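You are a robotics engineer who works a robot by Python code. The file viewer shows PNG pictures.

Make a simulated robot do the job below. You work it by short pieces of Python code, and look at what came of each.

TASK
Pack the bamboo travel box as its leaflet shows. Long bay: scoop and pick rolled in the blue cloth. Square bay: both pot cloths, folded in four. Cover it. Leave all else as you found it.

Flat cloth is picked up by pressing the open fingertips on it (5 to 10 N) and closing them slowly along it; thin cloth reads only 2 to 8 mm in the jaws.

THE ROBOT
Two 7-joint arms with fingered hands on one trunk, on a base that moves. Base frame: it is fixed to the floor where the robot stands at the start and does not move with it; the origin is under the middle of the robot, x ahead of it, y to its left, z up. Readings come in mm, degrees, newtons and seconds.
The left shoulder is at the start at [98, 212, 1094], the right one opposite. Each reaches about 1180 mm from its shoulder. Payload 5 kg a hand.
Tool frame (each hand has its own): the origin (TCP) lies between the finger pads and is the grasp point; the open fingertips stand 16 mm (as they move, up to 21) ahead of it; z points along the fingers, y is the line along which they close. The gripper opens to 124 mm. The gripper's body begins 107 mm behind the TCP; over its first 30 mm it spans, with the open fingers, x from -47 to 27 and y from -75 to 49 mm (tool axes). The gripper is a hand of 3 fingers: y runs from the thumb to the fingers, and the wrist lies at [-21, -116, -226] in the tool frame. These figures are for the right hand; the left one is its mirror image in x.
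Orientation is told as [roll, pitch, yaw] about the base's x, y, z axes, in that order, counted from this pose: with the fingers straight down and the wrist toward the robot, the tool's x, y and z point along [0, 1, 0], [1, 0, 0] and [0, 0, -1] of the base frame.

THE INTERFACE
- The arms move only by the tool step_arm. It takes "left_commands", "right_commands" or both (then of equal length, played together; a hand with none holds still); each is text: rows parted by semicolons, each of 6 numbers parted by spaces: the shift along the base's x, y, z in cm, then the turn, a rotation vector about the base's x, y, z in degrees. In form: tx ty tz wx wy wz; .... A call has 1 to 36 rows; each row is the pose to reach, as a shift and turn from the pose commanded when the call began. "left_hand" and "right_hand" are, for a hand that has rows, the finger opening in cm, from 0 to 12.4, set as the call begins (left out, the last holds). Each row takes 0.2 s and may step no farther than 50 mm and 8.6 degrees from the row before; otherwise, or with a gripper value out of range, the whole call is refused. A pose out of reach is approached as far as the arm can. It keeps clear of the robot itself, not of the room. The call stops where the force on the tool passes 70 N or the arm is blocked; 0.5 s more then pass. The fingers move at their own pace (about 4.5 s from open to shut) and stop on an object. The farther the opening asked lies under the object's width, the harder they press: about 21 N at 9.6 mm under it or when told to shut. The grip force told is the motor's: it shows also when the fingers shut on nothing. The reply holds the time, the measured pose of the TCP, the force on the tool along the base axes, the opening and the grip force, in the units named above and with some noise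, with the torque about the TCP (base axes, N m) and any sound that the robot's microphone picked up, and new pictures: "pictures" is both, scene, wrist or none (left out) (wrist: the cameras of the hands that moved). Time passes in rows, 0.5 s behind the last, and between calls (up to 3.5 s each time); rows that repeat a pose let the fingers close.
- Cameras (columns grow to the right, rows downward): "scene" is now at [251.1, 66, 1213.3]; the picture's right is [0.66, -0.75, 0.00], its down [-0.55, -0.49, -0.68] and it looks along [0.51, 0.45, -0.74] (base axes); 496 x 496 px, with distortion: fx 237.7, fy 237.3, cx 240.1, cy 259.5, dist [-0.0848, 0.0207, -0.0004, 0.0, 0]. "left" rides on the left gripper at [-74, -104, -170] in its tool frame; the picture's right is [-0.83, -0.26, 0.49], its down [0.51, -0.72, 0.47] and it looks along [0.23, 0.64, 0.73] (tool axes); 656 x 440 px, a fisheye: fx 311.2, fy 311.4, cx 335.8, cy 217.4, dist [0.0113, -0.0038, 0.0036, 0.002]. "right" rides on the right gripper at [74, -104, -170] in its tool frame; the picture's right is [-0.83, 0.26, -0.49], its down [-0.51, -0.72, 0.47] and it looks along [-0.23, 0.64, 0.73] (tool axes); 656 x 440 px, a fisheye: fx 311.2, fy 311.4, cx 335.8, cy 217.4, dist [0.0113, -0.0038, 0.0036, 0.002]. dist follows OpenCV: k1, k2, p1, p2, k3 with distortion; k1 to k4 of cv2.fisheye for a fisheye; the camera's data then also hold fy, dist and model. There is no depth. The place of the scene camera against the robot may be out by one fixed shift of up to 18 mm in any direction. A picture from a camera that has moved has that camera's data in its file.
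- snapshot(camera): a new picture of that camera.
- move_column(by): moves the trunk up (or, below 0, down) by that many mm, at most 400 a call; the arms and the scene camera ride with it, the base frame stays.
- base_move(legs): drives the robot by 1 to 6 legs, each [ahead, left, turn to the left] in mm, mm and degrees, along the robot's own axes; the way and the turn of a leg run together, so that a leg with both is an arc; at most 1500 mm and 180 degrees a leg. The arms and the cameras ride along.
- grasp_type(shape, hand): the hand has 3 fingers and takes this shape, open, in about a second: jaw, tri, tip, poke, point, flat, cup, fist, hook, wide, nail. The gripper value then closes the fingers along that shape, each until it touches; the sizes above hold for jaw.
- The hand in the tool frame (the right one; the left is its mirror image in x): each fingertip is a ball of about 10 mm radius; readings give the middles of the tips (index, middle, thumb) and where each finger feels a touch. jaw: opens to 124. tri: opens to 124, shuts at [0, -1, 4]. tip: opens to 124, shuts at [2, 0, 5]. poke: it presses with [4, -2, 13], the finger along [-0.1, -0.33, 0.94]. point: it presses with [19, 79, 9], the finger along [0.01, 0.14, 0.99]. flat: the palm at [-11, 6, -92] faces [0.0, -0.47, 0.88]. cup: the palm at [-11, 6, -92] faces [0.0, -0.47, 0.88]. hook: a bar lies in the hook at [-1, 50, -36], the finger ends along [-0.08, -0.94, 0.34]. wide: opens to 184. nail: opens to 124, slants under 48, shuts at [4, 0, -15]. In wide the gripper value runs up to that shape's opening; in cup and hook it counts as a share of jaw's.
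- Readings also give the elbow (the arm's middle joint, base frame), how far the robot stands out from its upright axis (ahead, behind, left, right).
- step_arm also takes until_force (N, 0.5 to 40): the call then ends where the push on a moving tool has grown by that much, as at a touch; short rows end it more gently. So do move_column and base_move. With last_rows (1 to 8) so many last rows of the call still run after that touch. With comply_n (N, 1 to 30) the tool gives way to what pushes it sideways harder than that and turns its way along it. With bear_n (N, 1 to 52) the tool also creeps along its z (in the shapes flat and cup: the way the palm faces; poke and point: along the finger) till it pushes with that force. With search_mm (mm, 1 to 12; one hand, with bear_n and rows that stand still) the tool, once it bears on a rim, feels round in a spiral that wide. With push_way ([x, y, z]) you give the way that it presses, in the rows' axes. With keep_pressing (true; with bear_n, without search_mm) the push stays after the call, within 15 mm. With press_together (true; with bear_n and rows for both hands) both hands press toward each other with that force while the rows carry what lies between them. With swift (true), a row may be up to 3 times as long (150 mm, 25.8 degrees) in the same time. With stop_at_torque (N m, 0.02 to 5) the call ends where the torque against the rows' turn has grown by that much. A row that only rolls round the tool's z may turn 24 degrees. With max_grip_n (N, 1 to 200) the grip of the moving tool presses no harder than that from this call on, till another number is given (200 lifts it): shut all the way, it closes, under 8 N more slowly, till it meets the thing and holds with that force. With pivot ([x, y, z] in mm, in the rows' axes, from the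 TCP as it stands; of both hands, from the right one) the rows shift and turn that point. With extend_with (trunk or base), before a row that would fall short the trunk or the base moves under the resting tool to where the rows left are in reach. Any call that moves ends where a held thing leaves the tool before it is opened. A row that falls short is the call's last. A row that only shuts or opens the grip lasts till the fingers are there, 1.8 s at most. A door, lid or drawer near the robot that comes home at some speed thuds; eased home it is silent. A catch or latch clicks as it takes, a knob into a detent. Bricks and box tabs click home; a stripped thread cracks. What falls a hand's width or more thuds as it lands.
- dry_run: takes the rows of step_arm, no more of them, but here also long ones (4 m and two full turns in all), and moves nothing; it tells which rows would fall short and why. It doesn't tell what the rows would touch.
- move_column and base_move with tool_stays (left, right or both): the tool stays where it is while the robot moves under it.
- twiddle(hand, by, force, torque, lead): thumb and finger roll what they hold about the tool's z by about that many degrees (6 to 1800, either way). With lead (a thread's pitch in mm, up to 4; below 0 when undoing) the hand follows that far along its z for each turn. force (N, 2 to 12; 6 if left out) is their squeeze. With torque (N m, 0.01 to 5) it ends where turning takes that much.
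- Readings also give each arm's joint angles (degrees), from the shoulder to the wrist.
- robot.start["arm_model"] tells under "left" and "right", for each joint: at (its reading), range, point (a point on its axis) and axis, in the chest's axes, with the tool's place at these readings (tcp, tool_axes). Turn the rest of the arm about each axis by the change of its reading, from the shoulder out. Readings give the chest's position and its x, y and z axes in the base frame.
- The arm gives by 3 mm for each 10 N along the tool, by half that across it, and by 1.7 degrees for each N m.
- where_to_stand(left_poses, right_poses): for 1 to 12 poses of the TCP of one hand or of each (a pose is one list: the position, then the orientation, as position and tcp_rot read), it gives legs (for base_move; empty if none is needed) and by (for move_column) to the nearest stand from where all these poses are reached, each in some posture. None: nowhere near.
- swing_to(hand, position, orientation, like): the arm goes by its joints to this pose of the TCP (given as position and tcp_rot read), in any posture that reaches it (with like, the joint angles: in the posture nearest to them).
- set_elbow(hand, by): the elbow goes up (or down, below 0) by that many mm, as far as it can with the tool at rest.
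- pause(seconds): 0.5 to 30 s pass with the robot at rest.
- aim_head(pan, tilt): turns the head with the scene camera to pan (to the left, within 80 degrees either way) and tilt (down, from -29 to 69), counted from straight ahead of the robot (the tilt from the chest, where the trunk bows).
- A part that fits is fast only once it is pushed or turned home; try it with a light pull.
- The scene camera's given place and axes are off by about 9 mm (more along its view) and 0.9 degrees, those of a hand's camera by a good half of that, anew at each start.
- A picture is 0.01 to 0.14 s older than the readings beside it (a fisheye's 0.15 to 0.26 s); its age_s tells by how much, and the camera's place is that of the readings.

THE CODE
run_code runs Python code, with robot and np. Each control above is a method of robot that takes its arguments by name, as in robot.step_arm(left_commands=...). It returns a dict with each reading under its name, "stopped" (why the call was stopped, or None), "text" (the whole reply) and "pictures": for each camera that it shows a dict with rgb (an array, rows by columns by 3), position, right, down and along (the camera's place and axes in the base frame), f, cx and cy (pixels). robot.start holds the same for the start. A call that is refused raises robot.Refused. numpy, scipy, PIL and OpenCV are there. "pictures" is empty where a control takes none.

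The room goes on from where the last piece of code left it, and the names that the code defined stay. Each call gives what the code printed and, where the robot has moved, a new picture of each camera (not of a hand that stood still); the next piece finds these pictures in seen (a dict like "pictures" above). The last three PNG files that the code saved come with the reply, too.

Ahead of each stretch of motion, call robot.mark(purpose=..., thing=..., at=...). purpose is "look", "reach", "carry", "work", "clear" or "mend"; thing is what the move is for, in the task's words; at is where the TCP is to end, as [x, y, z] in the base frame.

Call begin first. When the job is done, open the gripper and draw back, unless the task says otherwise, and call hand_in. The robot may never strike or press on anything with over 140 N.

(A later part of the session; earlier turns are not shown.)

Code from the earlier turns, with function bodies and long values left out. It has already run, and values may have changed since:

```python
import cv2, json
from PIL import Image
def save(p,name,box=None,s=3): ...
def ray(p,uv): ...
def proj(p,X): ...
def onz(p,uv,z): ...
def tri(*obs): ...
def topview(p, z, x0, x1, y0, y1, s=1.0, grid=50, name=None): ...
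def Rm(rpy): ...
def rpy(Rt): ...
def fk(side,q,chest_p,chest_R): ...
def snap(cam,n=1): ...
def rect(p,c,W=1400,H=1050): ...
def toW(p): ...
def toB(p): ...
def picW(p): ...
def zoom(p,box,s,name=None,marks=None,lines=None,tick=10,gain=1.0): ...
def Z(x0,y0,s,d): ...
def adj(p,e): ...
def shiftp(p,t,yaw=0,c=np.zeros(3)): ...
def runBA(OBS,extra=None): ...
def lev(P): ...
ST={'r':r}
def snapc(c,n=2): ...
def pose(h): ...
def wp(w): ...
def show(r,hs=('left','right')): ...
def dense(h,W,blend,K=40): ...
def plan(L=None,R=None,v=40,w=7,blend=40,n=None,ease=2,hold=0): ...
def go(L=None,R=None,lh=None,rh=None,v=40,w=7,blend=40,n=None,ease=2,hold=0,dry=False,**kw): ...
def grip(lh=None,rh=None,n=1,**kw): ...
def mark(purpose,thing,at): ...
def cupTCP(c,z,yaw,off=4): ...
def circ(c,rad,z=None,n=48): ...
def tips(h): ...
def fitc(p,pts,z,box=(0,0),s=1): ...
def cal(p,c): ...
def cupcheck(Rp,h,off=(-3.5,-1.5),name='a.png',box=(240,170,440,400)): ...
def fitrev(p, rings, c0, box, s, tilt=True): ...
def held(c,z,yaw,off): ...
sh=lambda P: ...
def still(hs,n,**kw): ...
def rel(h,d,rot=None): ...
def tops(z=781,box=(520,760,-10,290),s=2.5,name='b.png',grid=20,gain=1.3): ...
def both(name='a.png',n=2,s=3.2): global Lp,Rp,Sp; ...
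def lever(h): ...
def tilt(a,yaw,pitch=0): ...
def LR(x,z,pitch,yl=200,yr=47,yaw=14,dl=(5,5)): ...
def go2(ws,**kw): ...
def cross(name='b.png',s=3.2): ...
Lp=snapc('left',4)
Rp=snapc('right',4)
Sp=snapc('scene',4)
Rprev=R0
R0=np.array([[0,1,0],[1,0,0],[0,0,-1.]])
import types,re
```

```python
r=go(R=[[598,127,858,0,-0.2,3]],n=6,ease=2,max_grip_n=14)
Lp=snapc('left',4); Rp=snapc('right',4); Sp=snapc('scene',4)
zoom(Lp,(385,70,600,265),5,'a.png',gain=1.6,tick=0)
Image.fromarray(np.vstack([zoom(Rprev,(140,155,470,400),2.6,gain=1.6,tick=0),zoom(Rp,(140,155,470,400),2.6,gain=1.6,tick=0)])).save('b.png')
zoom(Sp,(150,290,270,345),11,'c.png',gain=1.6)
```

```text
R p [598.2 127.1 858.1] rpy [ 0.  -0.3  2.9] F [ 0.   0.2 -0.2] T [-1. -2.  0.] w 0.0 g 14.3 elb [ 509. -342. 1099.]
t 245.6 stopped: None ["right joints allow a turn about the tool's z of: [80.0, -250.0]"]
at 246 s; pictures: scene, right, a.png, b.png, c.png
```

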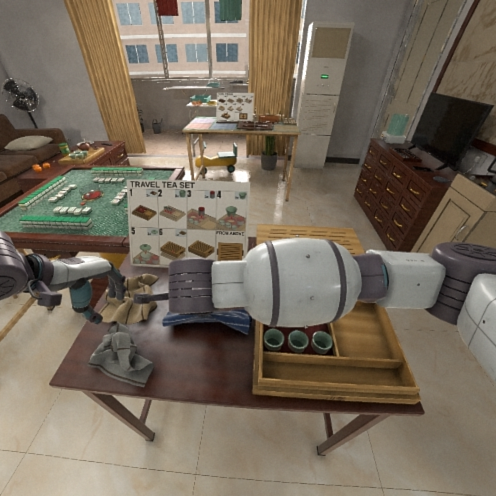

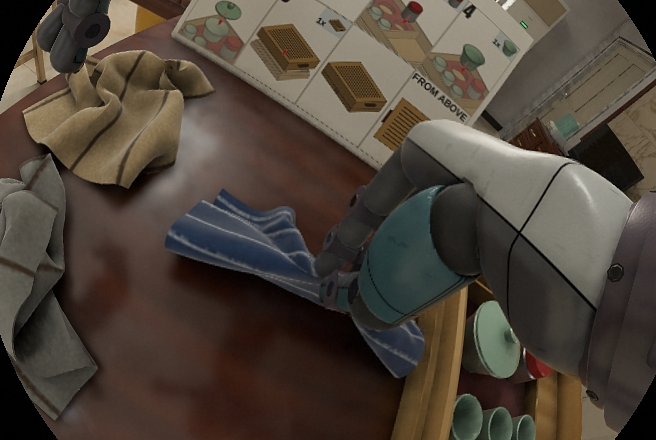

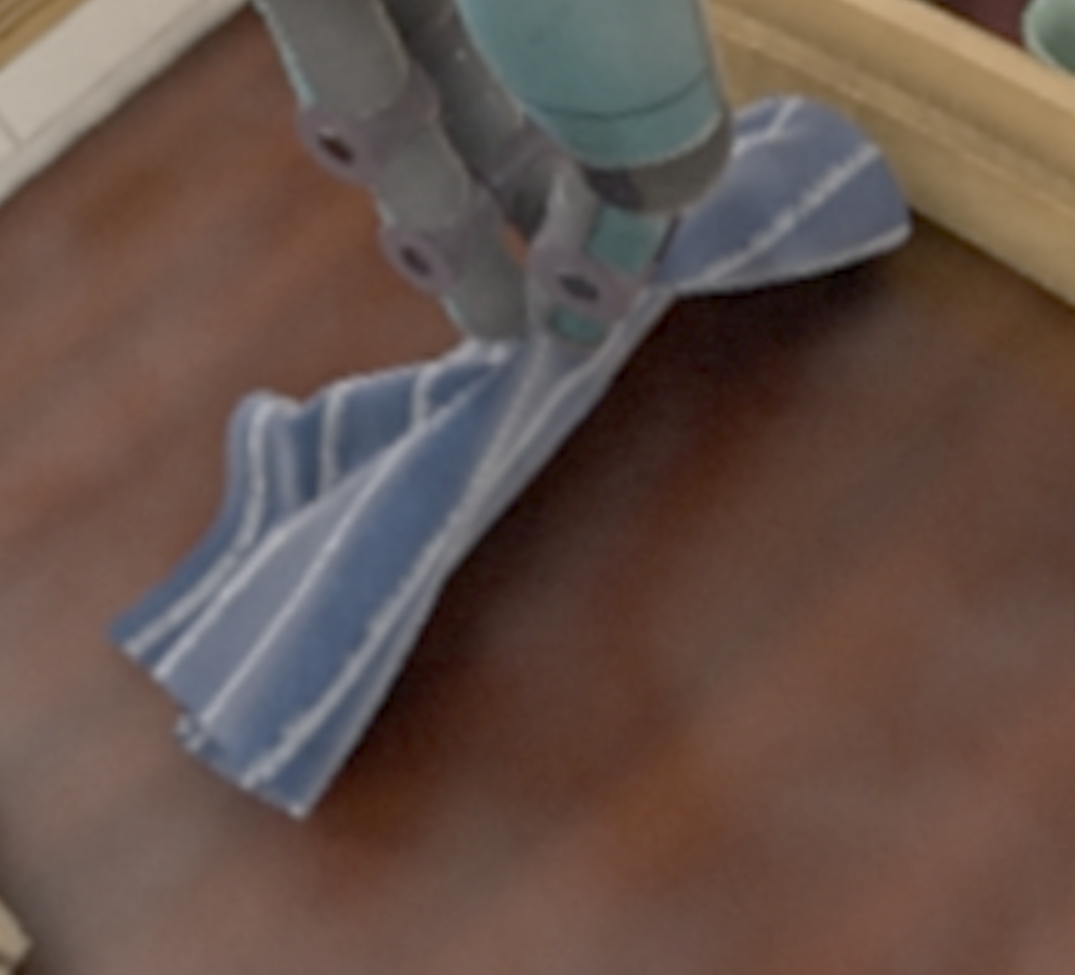

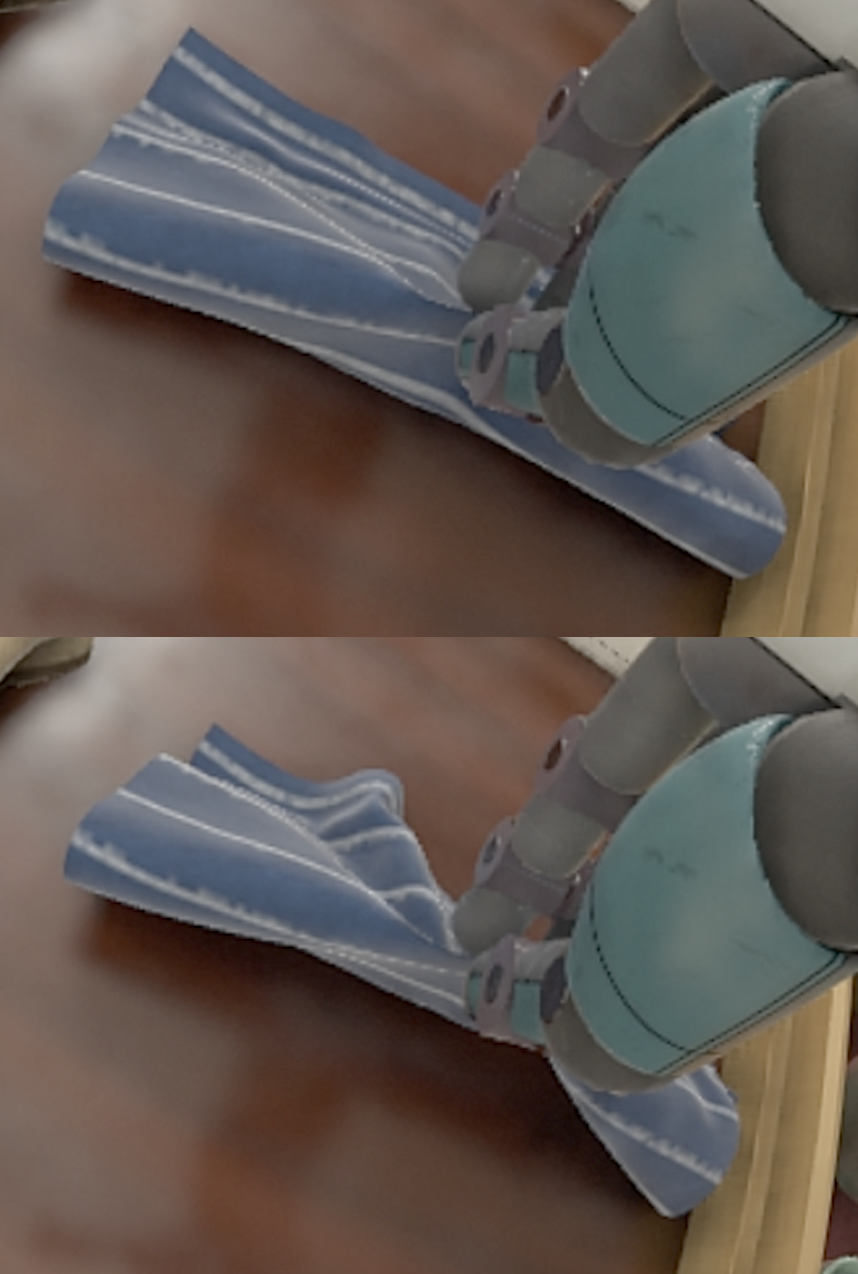

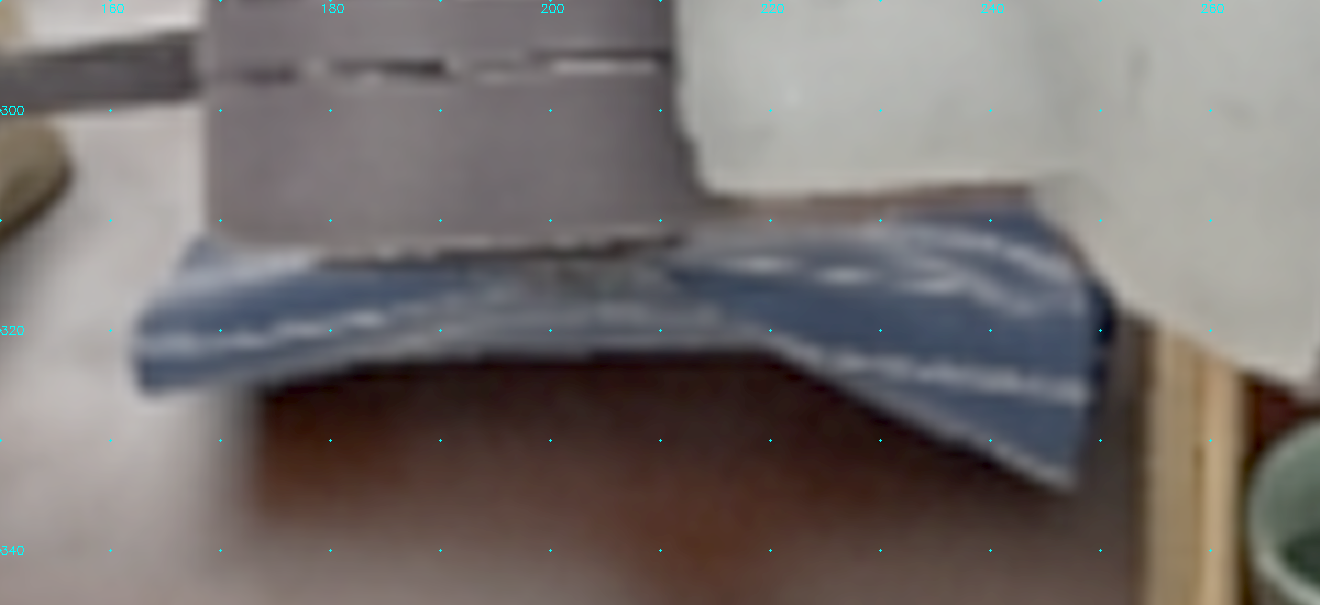

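```python
Lc=dict(Lp); Lc['position']=Lp['position']-np.array([6,3,5.])
def px(x0,y0,s,u,v): return (x0+u/s,y0+v/s)
Lz=lambda u,v:px(385,70,5,u,v); Rz=lambda u,v:px(140,155,2.6,u,v-637); Sz=lambda u,v:px(150,290,11,u,v)
for nm,o in dict(cornerL=[(Lc,Lz(110,630)),(Rp,Rz(213,724))],s5L=[(Lc,Lz(248,785)),(Rp,Rz(75,838)),(Sp,Sz(135,352))],nearL=[(Lc,Lz(300,818)),(Rp,Rz(66,878)),(Sp,Sz(145,392))],
   nearR=[(Lc,Lz(912,238)),(Rp,Rz(672,1216)),(Sp,Sz(1072,490))],s5R=[(Lc,Lz(875,150)),(Rp,Rz(722,1178)),(Sp,Sz(1088,395))],kink=[(Lc,Lz(675,297)),(Sp,Sz(770,350))],bump=[(Lc,Lz(262,400)),(Rp,Rz(388,778))]).items():
    print(nm,tri(*o))
```

```text
cornerL (array([641.3, 235.5, 803.2]), array([2.5, 2.5]))
s5L (array([573.6, 240.9, 823.7]), array([3.4, 2.2, 4.7]))
nearL (array([564. , 237. , 819.2]), array([5. , 2.2, 6. ]))
nearR (array([572.5,   9.9, 794.5]), array([4.6, 0.5, 4.1]))
s5R (array([586.3,   7.2, 814.8]), array([4.5, 0.1, 4.6]))
kink (array([592. ,  85.2, 819.7]), array([2.8, 2.8]))
bump (array([635.8, 177.7, 837.5]), array([2.6, 2.6]))
at 246 s; pictures: none, as the robot has not moved
```

```python
Rprev=Rp
r=go(R=[[585,127,882,0,-0.2,2]],n=6,ease=2)
Lp=snapc('left',4); Rp=snapc('right',4); Sp=snapc('scene',4)
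zoom(Lp,(385,70,600,265),5,'a.png',gain=1.6,tick=0)
Image.fromarray(np.vstack([zoom(Rprev,(140,155,470,400),2.6,gain=1.6,tick=0),zoom(Rp,(140,155,470,400),2.6,gain=1.6,tick=0)])).save('b.png')
zoom(Sp,(150,290,270,345),11,'c.png',gain=1.6)
```

```text
R p [583.8 127.3 882.6] rpy [ 0.1 -0.4  2.4] F [ 0.   0.2 -0.3] T [-3. -3.  0.] w 0.0 g 13.7 elb [ 513. -340. 1110.]
t 247.4 stopped: None ["right joints allow a turn about the tool's z of: [70.0, -260.0]"]
at 248 s; pictures: scene, right, a.png, b.png, c.png
```

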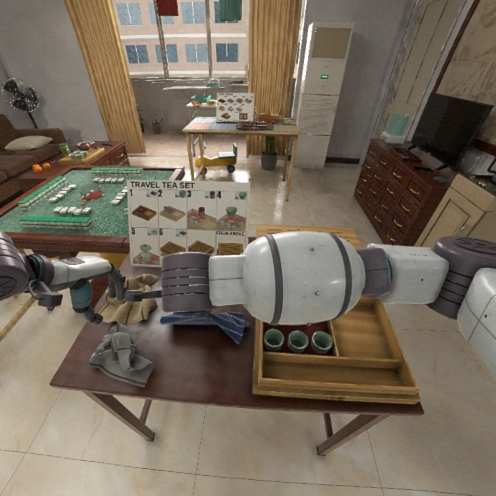

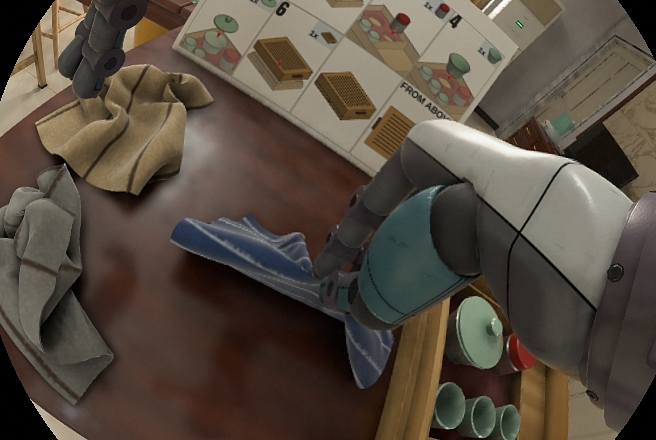

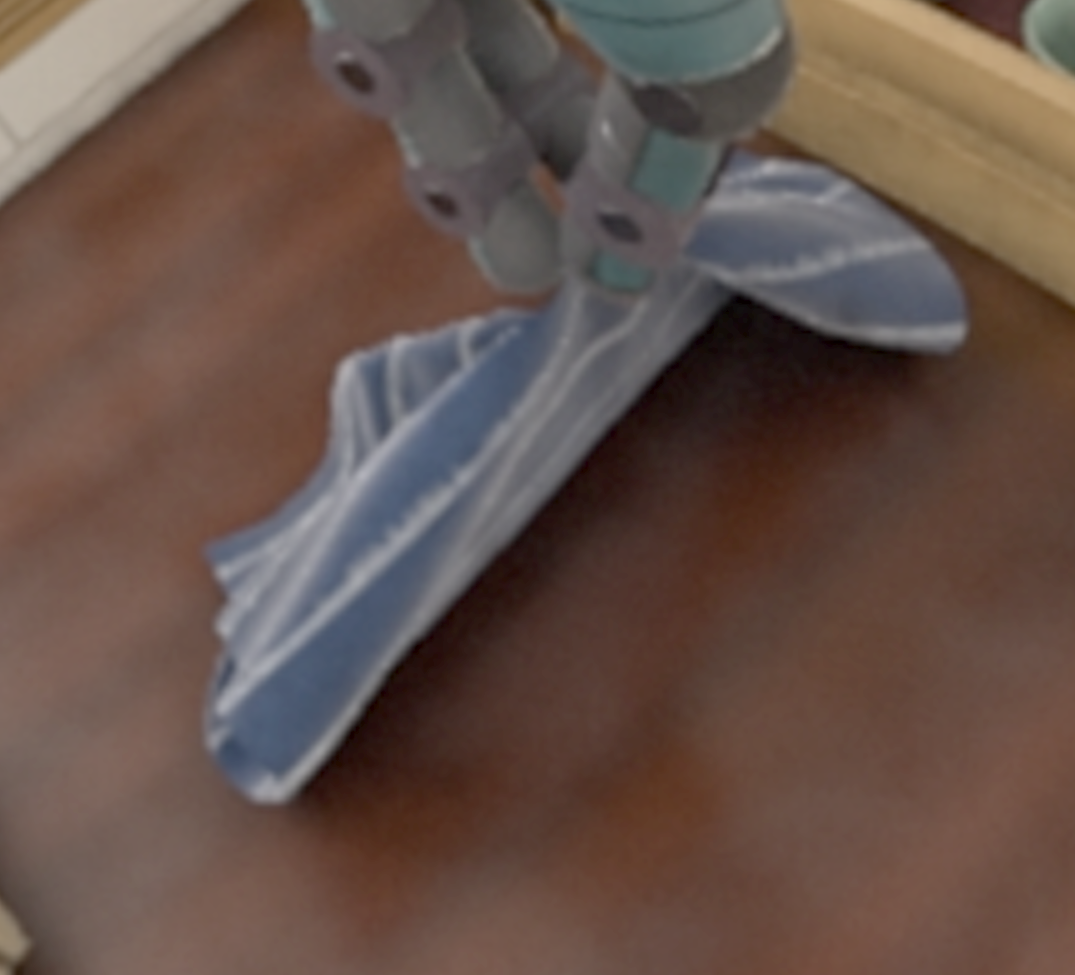

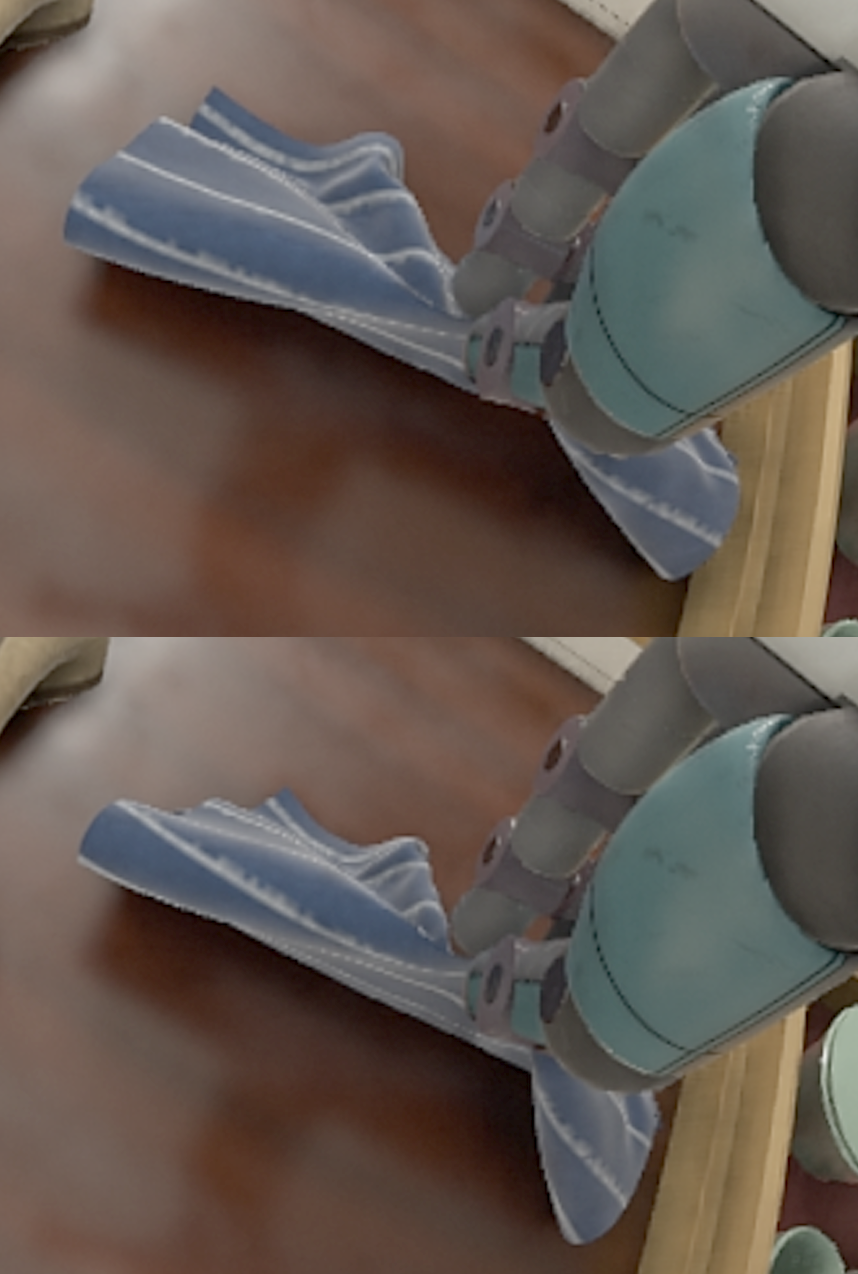

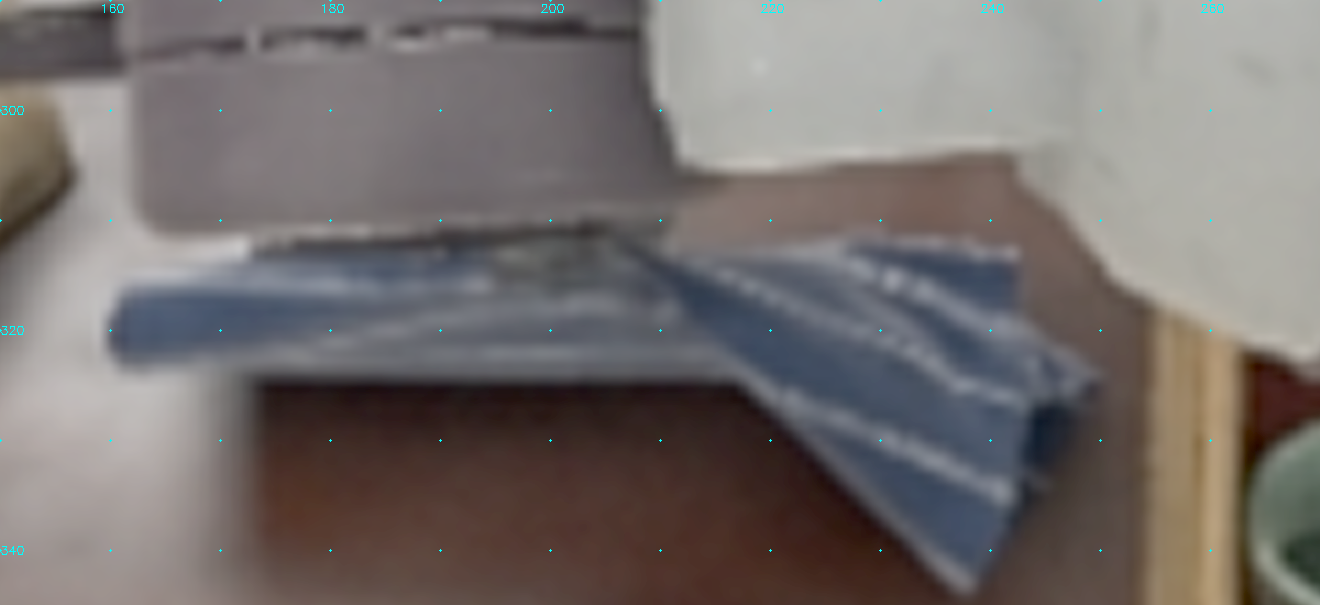

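```python
Lc=dict(Lp); Lc['position']=Lp['position']-np.array([6,3,5.])
def plane(p,a,b):
    n=np.cross(ray(p,a),ray(p,b)); n/=np.linalg.norm(n); return n,n@p['position']
PL=[plane(Lc,Lz(425,635),Lz(730,298)),plane(Rp,Rz(240,925),Rz(530,1070)),plane(Sp,Sz(300,374),Sz(740,380))]
for y in (100,130,190):
    print(y,[ (round((d-n[1]*y-n[2]*790)/n[0],1),round((d-n[1]*y-n[2]*820)/n[0],1)) for n,d in PL])
for nm,o in dict(cornerL=[(Lc,Lz(205,550)),(Rp,Rz(283,790))],s6L=[(Lc,Lz(270,790)),(Rp,Rz(80,858))],s5L=[(Lc,Lz(222,705)),(Rp,Rz(122,803))],
   nearR=[(Lc,Lz(965,335)),(Rp,Rz(578,1243)),(Sp,Sz(965,590))],s5R=[(Lc,Lz(925,243)),(Rp,Rz(625,1200)),(Sp,Sz(1012,495))],bump=[(Lc,Lz(348,362)),(Rp,Rz(415,842))]).items():
    print(nm,tri(*o))
for a in [(1100,378),(1018,255),(1040,485)]: print(onz(Sp,Sz(*a),783))
```

```text
100 [(np.float64(592.5), np.float64(576.4)), (np.float64(597.4), np.float64(583.7)), (np.float64(605.0), np.float64(585.9))]
130 [(np.float64(590.4), np.float64(574.3)), (np.float64(595.5), np.float64(581.8)), (np.float64(602.8), np.float64(583.7))]
190 [(np.float64(586.2), np.float64(570.1)), (np.float64(591.7), np.float64(577.9)), (np.float64(598.6), np.float64(579.5))]
cornerL (array([641.4, 204.4, 800. ]), array([1.4, 1.4]))
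s6L (array([558.8, 241. , 837.6]), array([1., 1.]))
s5L (array([573.3, 237.9, 850.5]), array([1.8, 1.8]))
nearR (array([540.9,  34.1, 800. ]), array([3.9, 0.7, 4.5]))
s5R (array([560.6,  24.4, 809.8]), array([4.1, 1.6, 5. ]))
bump (array([628.9, 156.7, 834.1]), array([1.6, 1.6]))
[617.5   4.1 783. ]
[654.3  27.9 783. ]
[585.2  17.7 783. ]
at 248 s; pictures: none, as the robot has not moved
```

```python
for pt,z in ((-45,880),(-55,890),(-62,895)):
    p=np.array([670,345,z]); Rt=Rm([0,pt,-90]); print(pt,p+Rt@[-74,-104,-170],p+Rt@[21,-116,-226])
    go(L=[[*p,0,pt,-90]],dry=True)
print(ST['r']['left_joints'] if 'left_joints' in ST['r'] else [k for k in ST['r']])
```

```text
-45 [596.  538.7 926.7] [691.  586.8 957.8]
DRY [15] every row is in reach
left fingertips at the last pose, as now bent (base frame): [[1071.0, 655.0, 900.0], [1075.0, 631.0, 901.0], [1121.0, 657.0, 852.0]]
-55 [596.  543.9 902.3] [691.  596.7 924.6]
DRY [16] every row is in reach
left fingertips at the last pose, as now bent (base frame): [[1074.0, 655.0, 915.0], [1079.0, 632.0, 916.0], [1116.0, 656.0, 859.0]]
-62 [596.  543.9 883. ] [691.  599.  898.7]
DRY [16] every row is in reach
left fingertips at the last pose, as now bent (base frame): [[1078.0, 656.0, 923.0], [1082.0, 632.0, 923.0], [1112.0, 655.0, 862.0]]
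['stopped', 'text', 'time_s', 'left_position', 'left_tcp_rot', 'left_wrist_force', 'left_ft_torque', 'left_gripper_width', 'left_gripper_force', 'left_shape', 'left_fingertips', 'left_joint angles', 'left_elbow', 'right_position', 'right_tcp_rot', 'right_wrist_force', 'right_ft_torque', 'right_gripper_width', 'right_gripper_force', 'right_shape', 'right_fingertips', 'right_joint angles', 'right_elbow', "right joints allow a turn about the tool's z of", 'trunk travel left (down, up)', 'robot x, y, heading', 'stands out', 'chest position', 'chest axes', 'head pan, tilt', 'pictures']
at 248 s; pictures: scene
```

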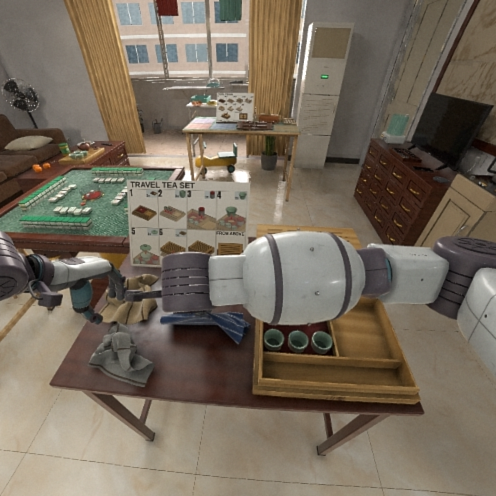

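```python
mark('look','the blue roll',[672,345,888])
r=go(L=[[672,345,888,0,-52,-90]],w=8,ease=1.5)
Lp=snapc('left',4)
print(proj(Lp,np.array([[600,130,820.]])))
u,v=proj(Lp,np.array([[595,160,825.]]))[0].astype(int)
zoom(Lp,(u-80,v-80,u+80,v+80),7,'a.png',gain=1.8,tick=0)
```

```text
L p [671.5 344.7 888.8] rpy [ -0.5 -52.1 -89.8] F [0.9 0.5 1. ] T [ 10.  -0. -19.] w 48.1 g 0.1 elb [257. 519. 928.]
t 250.6 stopped: None ["left joints allow a turn about the tool's z of: [80.0, -250.0]"]
[[437.7 254.2]]
at 251 s; pictures: scene, left, a.png
```

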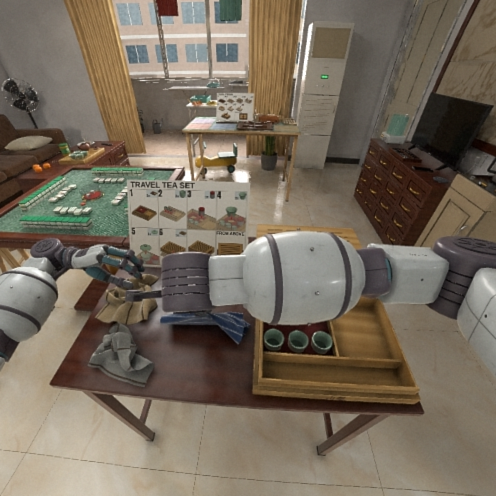

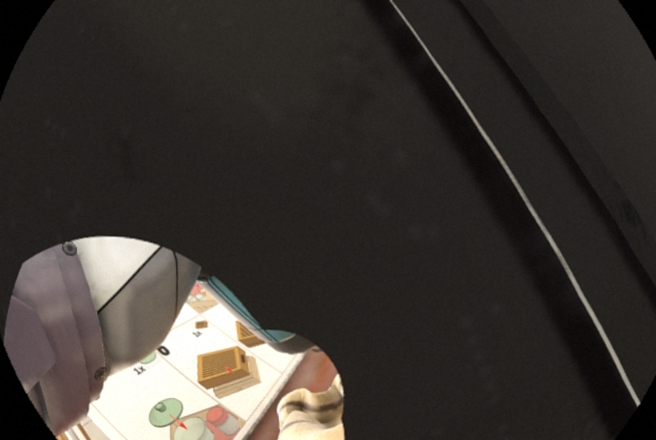

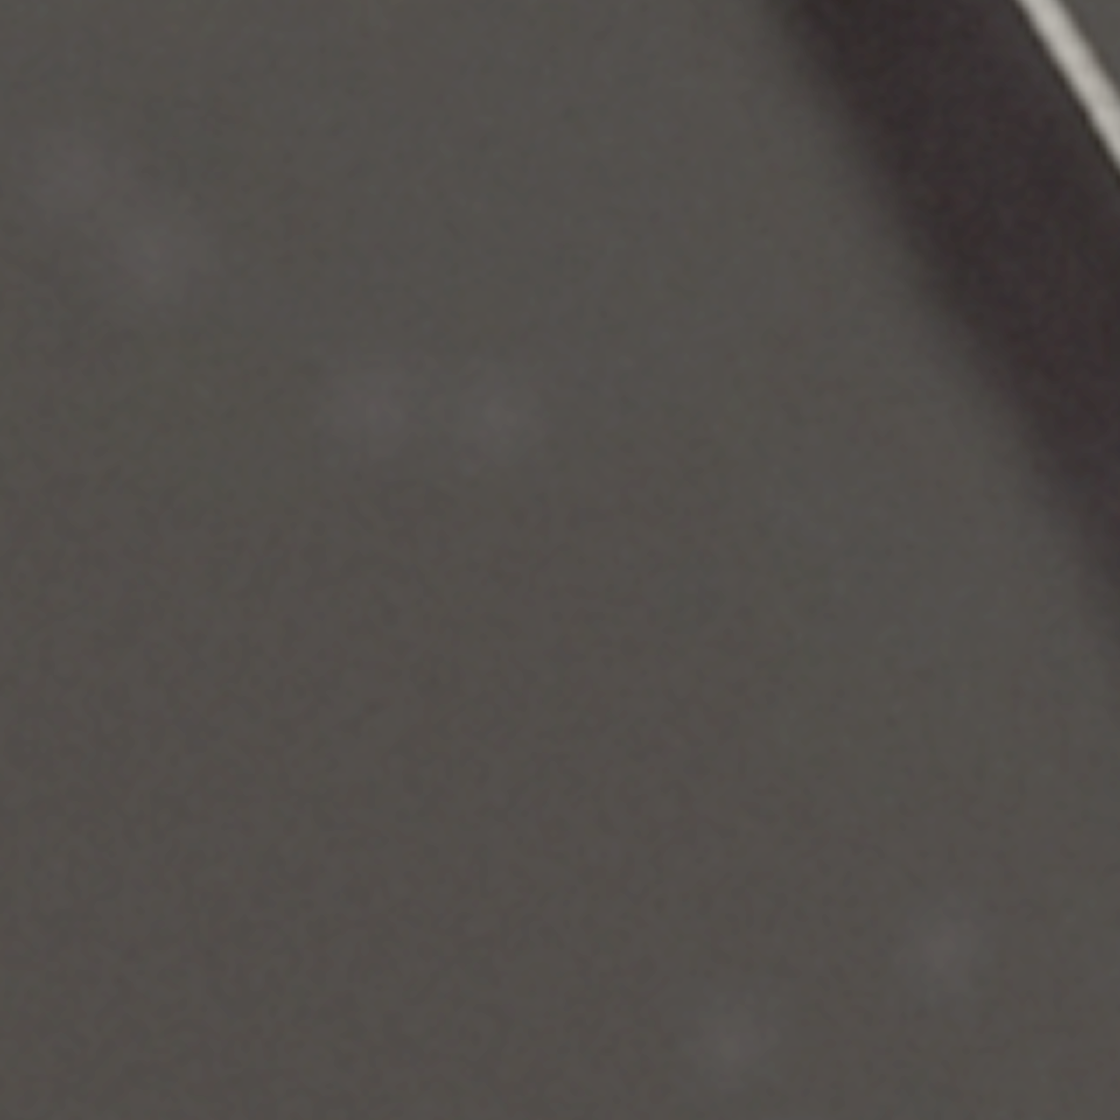

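```python
print(ST['r']['left_joint angles'])
def camW(h,p,Rt):
    s=1 if h=='right' else -1
    c=dict(Lp if h=='left' else Rp); p0,Rq=pose(h); M=Rt@Rq.T
    c['position']=p+M@(c['position']-p0)
    for k in ('right','down','along'): c[k]=M@c[k]
    return c
for yw in (-65,-58,-50):
    Rt=Rm([0,-52,yw]); cam=np.array([590,500,910.]); p=cam-Rt@[-74,-104,-170]; wr=p+Rt@[21,-116,-226]
    el=np.array([215,540,940.]); f=(el-wr)/np.linalg.norm(el-wr); v=cam-wr
    print(yw,p,wr,np.degrees(np.arccos(f@v/np.linalg.norm(v))),proj(camW('left',p,Rt),np.array([[600,130,790.],[600,240,790],[585,130,880]])).round())
```

```text
[52.0, 40.8, -8.6, 70.2, 130.2, -96.9, -85.2]
-65 [740.7 351.8 887.3] [654.3 586.8 935. ] 48.92528566628137 [[563. 218.]
 [575. 256.]
 [538. 143.]]
-58 [757.7 371.3 887.3] [643.3 594.  935. ] 54.55908797380507 [[596. 201.]
 [607. 241.]
 [571. 123.]]
-50 [774.  395.9 887.3] [629.7 600.5 935. ] 61.186060984146366 [[635. 182.]
 [646. 224.]
 [609. 100.]]
at 251 s; pictures: none, as the robot has not moved
```

```python
Rt=Rm([0,-52,-63]); p=np.array([590,505,910.])-Rt@[-74,-104,-170]
mark('look','the blue roll',p)
r=go(L=[(p,Rt)],w=8,ease=1.5)
Lp=snapc('left',4)
u,v=proj(Lp,np.array([[595,160,825.]]))[0].astype(int)
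zoom(Lp,(u-80,v-80,min(u+80,656),v+80),7,'a.png',gain=1.8,tick=0)
```

```text
L p [746.3 362.9 886.7] rpy [  0.1 -52.  -63.1] F [0.7 0.5 1.3] T [ 15.  10. -21.] w 48.1 g 0.1 elb [216. 519. 906.]
t 252.3 stopped: None ["left joints allow a turn about the tool's z of: [110.0, -60.0]"]
at 252 s; pictures: scene, left, a.png
```

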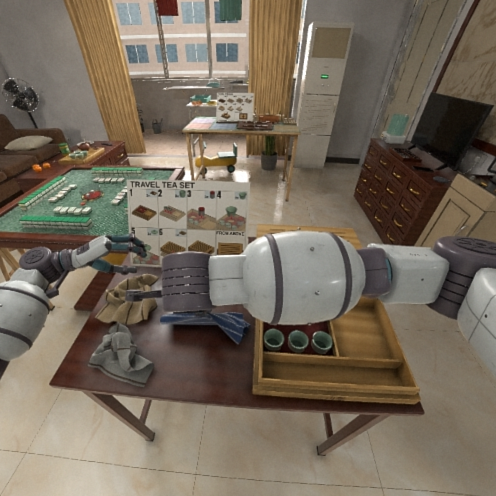

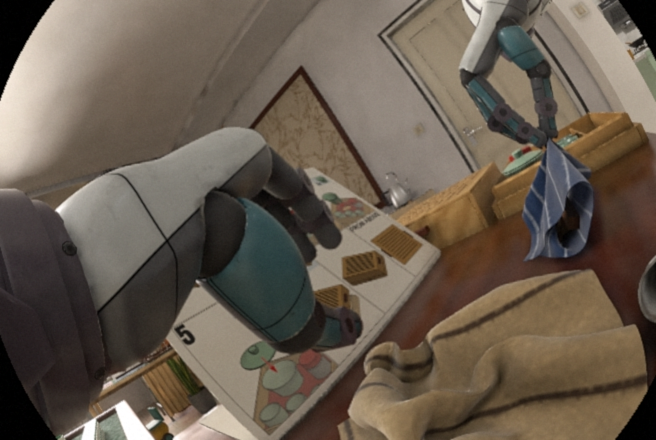

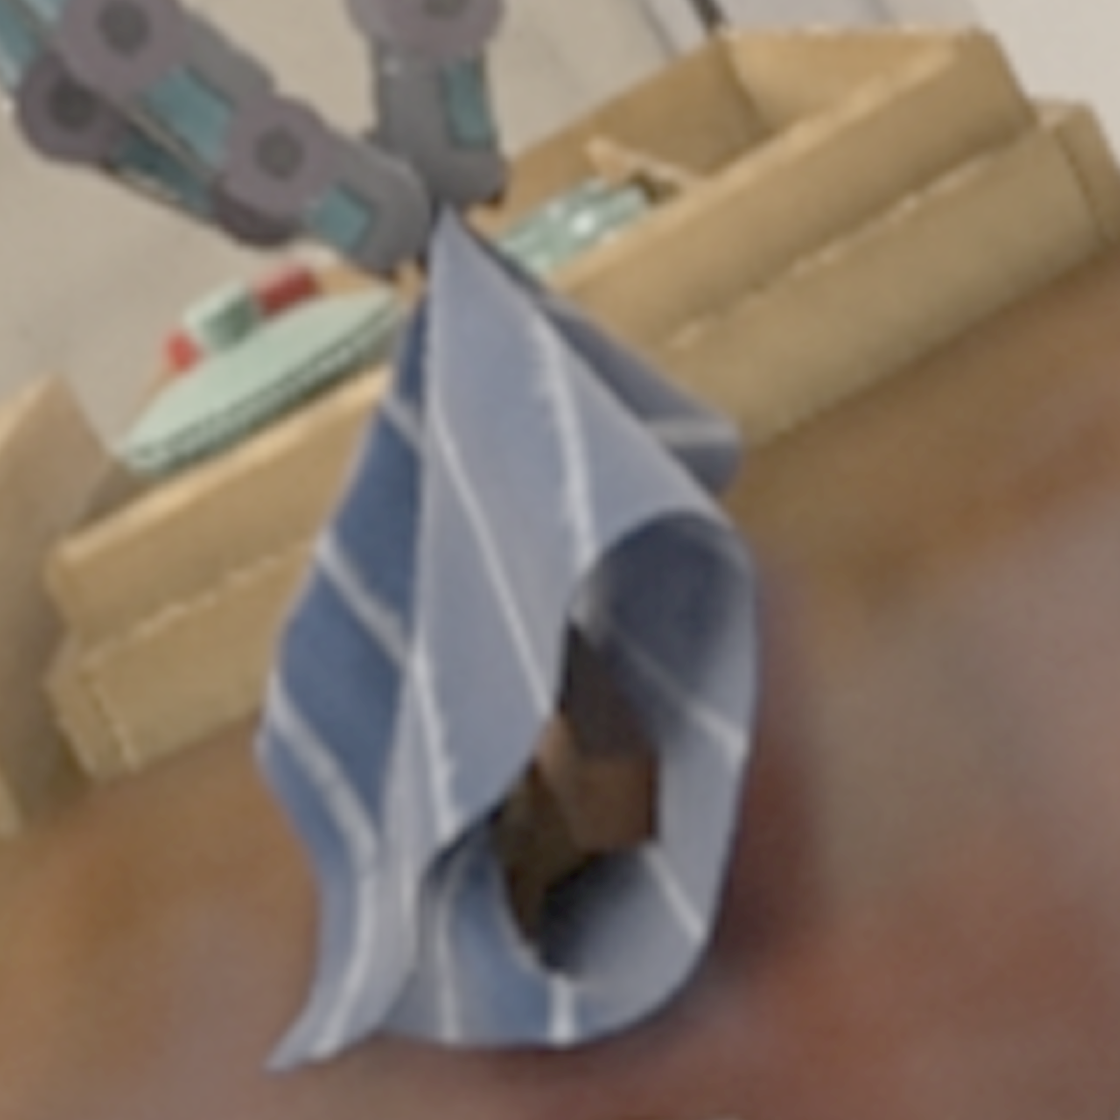

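```python
def sideview(p,y,x0,x1,z0,z1,s=6,grid=20,gain=1.8,name=None):
    xs=np.arange(x1,x0,-1/s); zs=np.arange(z1,z0,-1/s); Zg,X=np.meshgrid(zs,xs,indexing='ij')
    uv=proj(p,np.stack([X,np.full_like(X,y),Zg],-1)).astype(np.float32)
    im=cv2.remap(p['rgb'],uv[...,0],uv[...,1],cv2.INTER_CUBIC); im=(255*(im/255.)**(1/gain)).astype(np.uint8); ov=im.copy()
    for x in range(int(np.ceil(x0/grid)*grid),int(x1),grid):
        c=int((x1-x)*s); cv2.line(ov,(c,0),(c,im.shape[0]),(255,255,0),1); [cv2.putText(q,str(x),(c+2,12),0,0.4,(255,255,255),1) for q in (im,ov)]
    for z in range(int(np.ceil(z0/grid)*grid),int(z1),grid):
        c=int((z1-z)*s); cv2.line(ov,(0,c),(im.shape[1],c),(255,255,0),1); [cv2.putText(q,str(z),(2,c-2),0,0.4,(255,255,255),1) for q in (im,ov)]
    im=cv2.addWeighted(im,0.8,ov,0.2,0)
    if name: Image.fromarray(im).save(name)
    return im
Lp=snapc('left',10)
Lc=dict(Lp); Lc['position']=Lp['position']-np.array([6,3,5.])
sideview(Lc,235,530,680,765,905,8,gain=2.2,name='a.png')
```

```text
at 252 s; pictures: a.png
```

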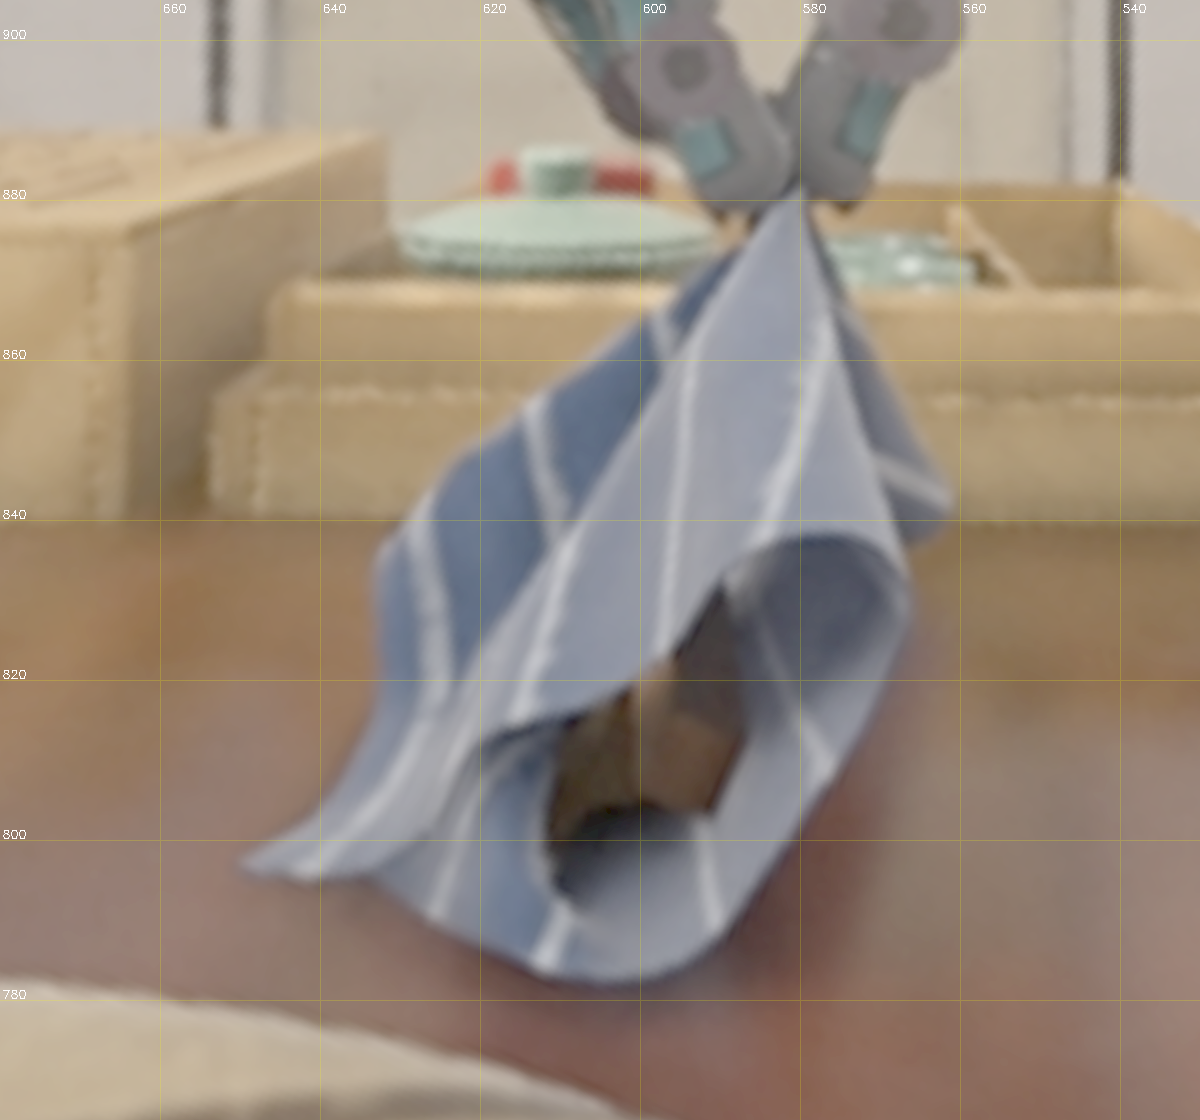

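```python
mark('mend','the blue roll',[515,132,828])
r=go(L=[[700,330,915,0,-25,-40],[680,270,915,0,0,-14]],R=[[545,130,868,0,-0.4,2],[515,132,828,0,-0.4,2]],v=25,w=8,ease=1.5)
both(); tops(785,(450,710,-20,290),2.7)
Image.fromarray(zoom(Sp,(150,280,280,380),10,gain=1.6)).save('a.png')
```

```text
L p [679.9 269.4 915.4] rpy [  0.2   0.1 -13.9] F [ 0.2  0.4 -0.2] T [-8.  2. -2.] w 48.1 g 0.1 elb [249. 583. 999.]
R p [515.3 132.5 828.7] rpy [ 0.1 -0.4  1.9] F [-0.1  0.2  0.3] T [-3. -0.  2.] w 0.0 g 13.8 elb [ 501. -324. 1064.]
t 254.9 stopped: None ["left joints allow a turn about the tool's z of: [210.0, -120.0]", "right joints allow a turn about the tool's z of: [60.0, -90.0]"]
at 255 s; pictures: scene, right, left, b.png, a.png
```

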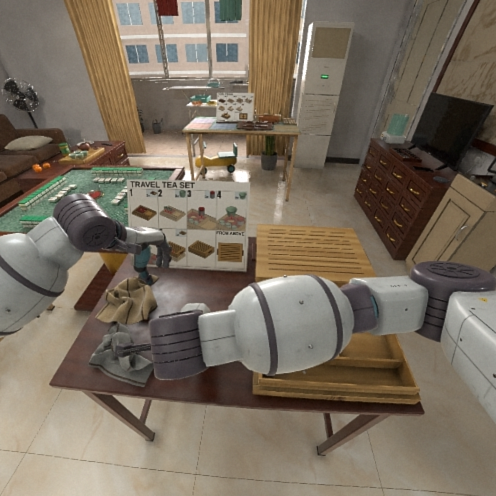

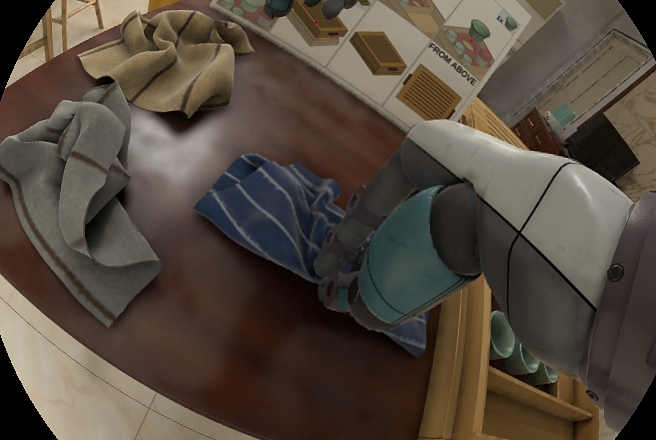

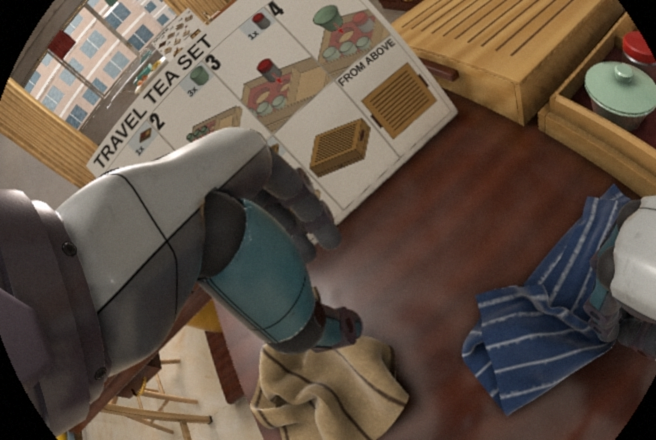

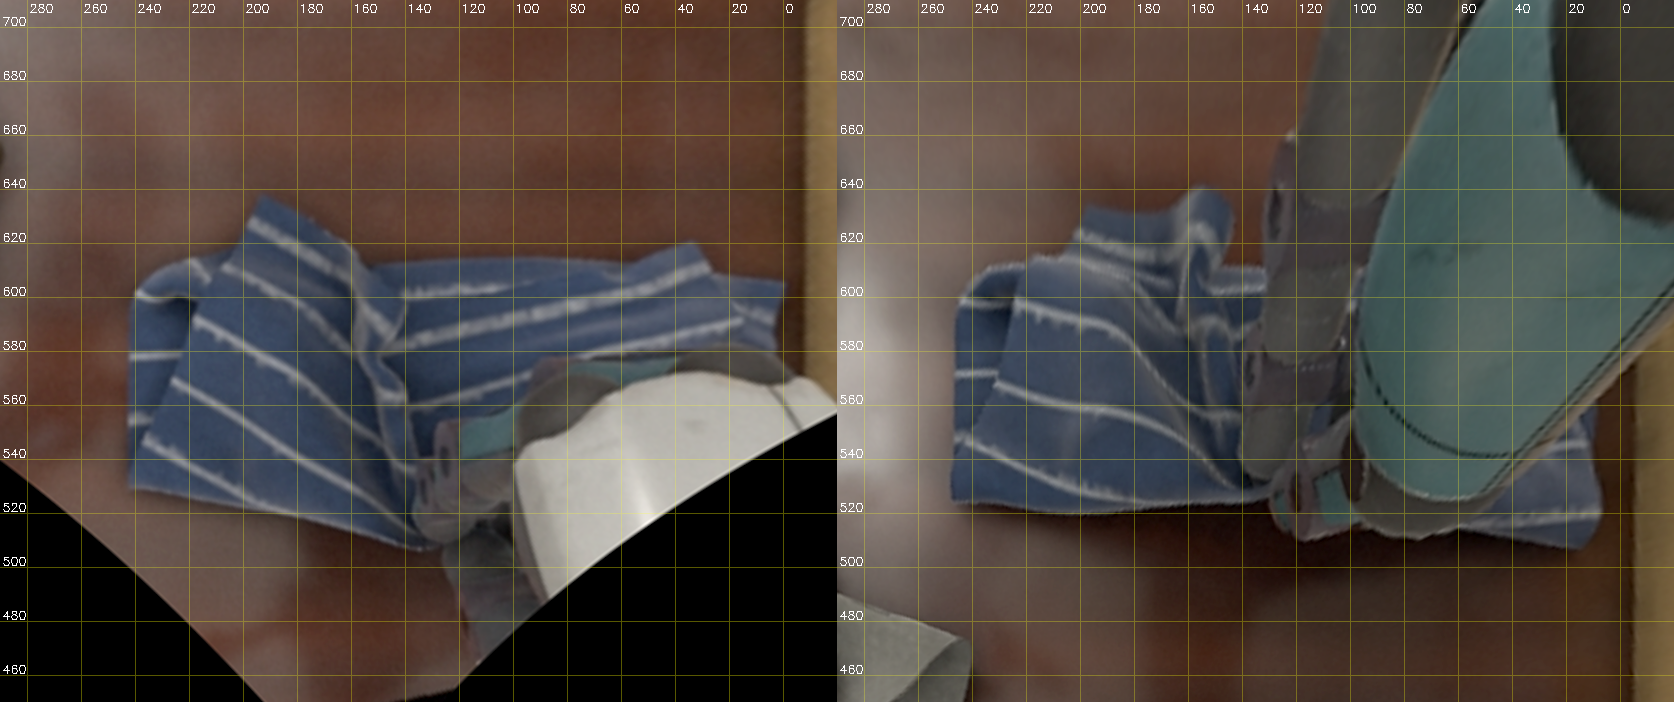

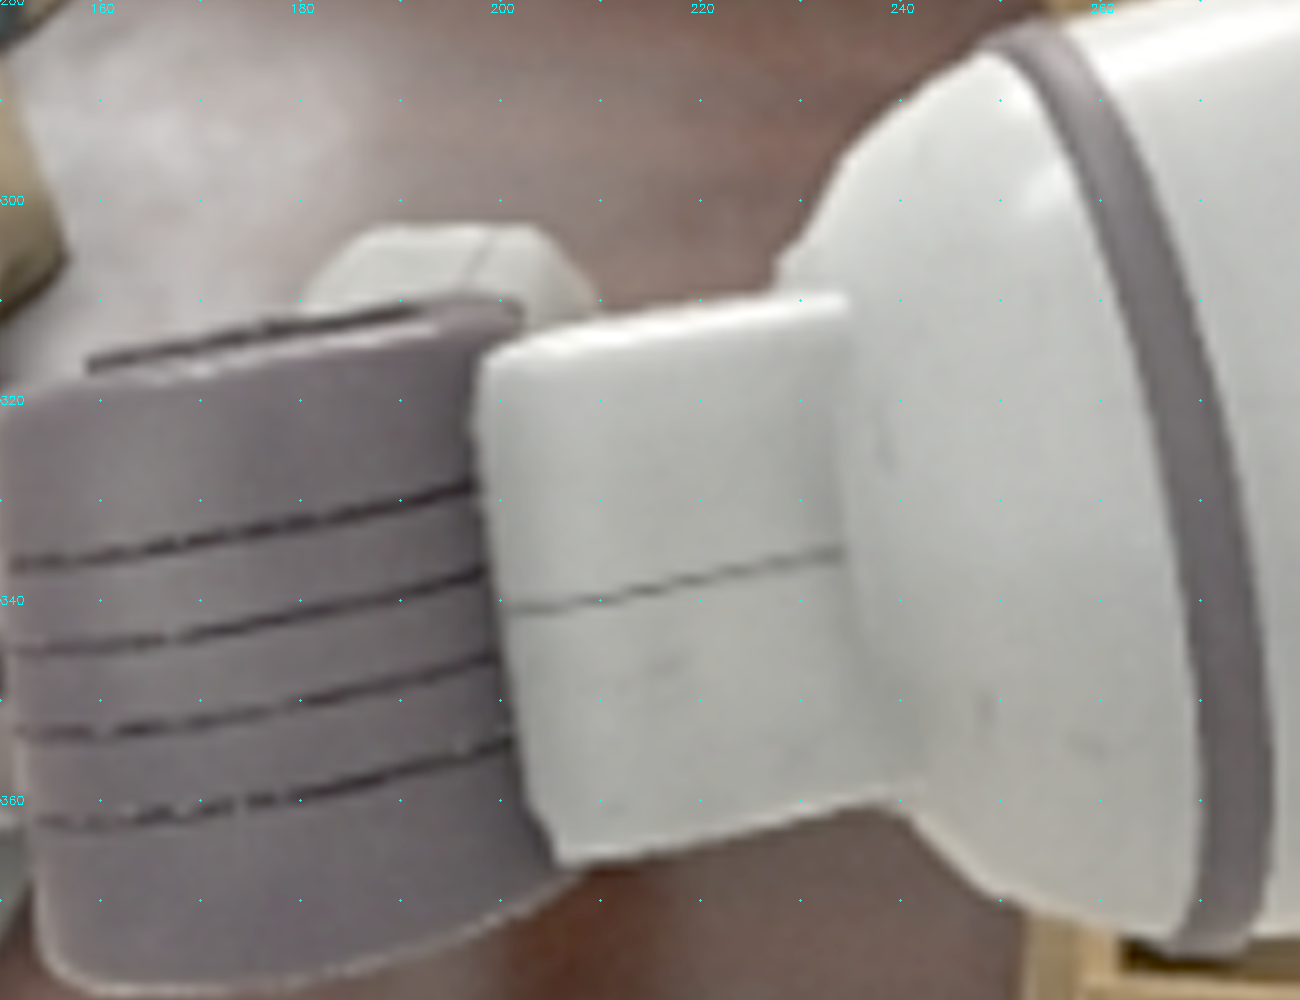

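```python
Lp=snapc('left',8); Rp=snapc('right',8)
topview(Lp,790,490,650,-20,270,5.5,grid=20,name='a.png')
zoom(Rp,(185,140,360,300),7,'b.png',gain=1.7,tick=0)
im=np.array(Image.open('a.png')); Image.fromarray((255*(im/255.)**(1/1.6)).astype(np.uint8)).save('a.png')
print(Lp['position'],Rp['position'])
```

```text
[ 557.5  222.7 1087.1] [402.9 200.3 998.9]
at 255 s; pictures: b.png, a.png
```

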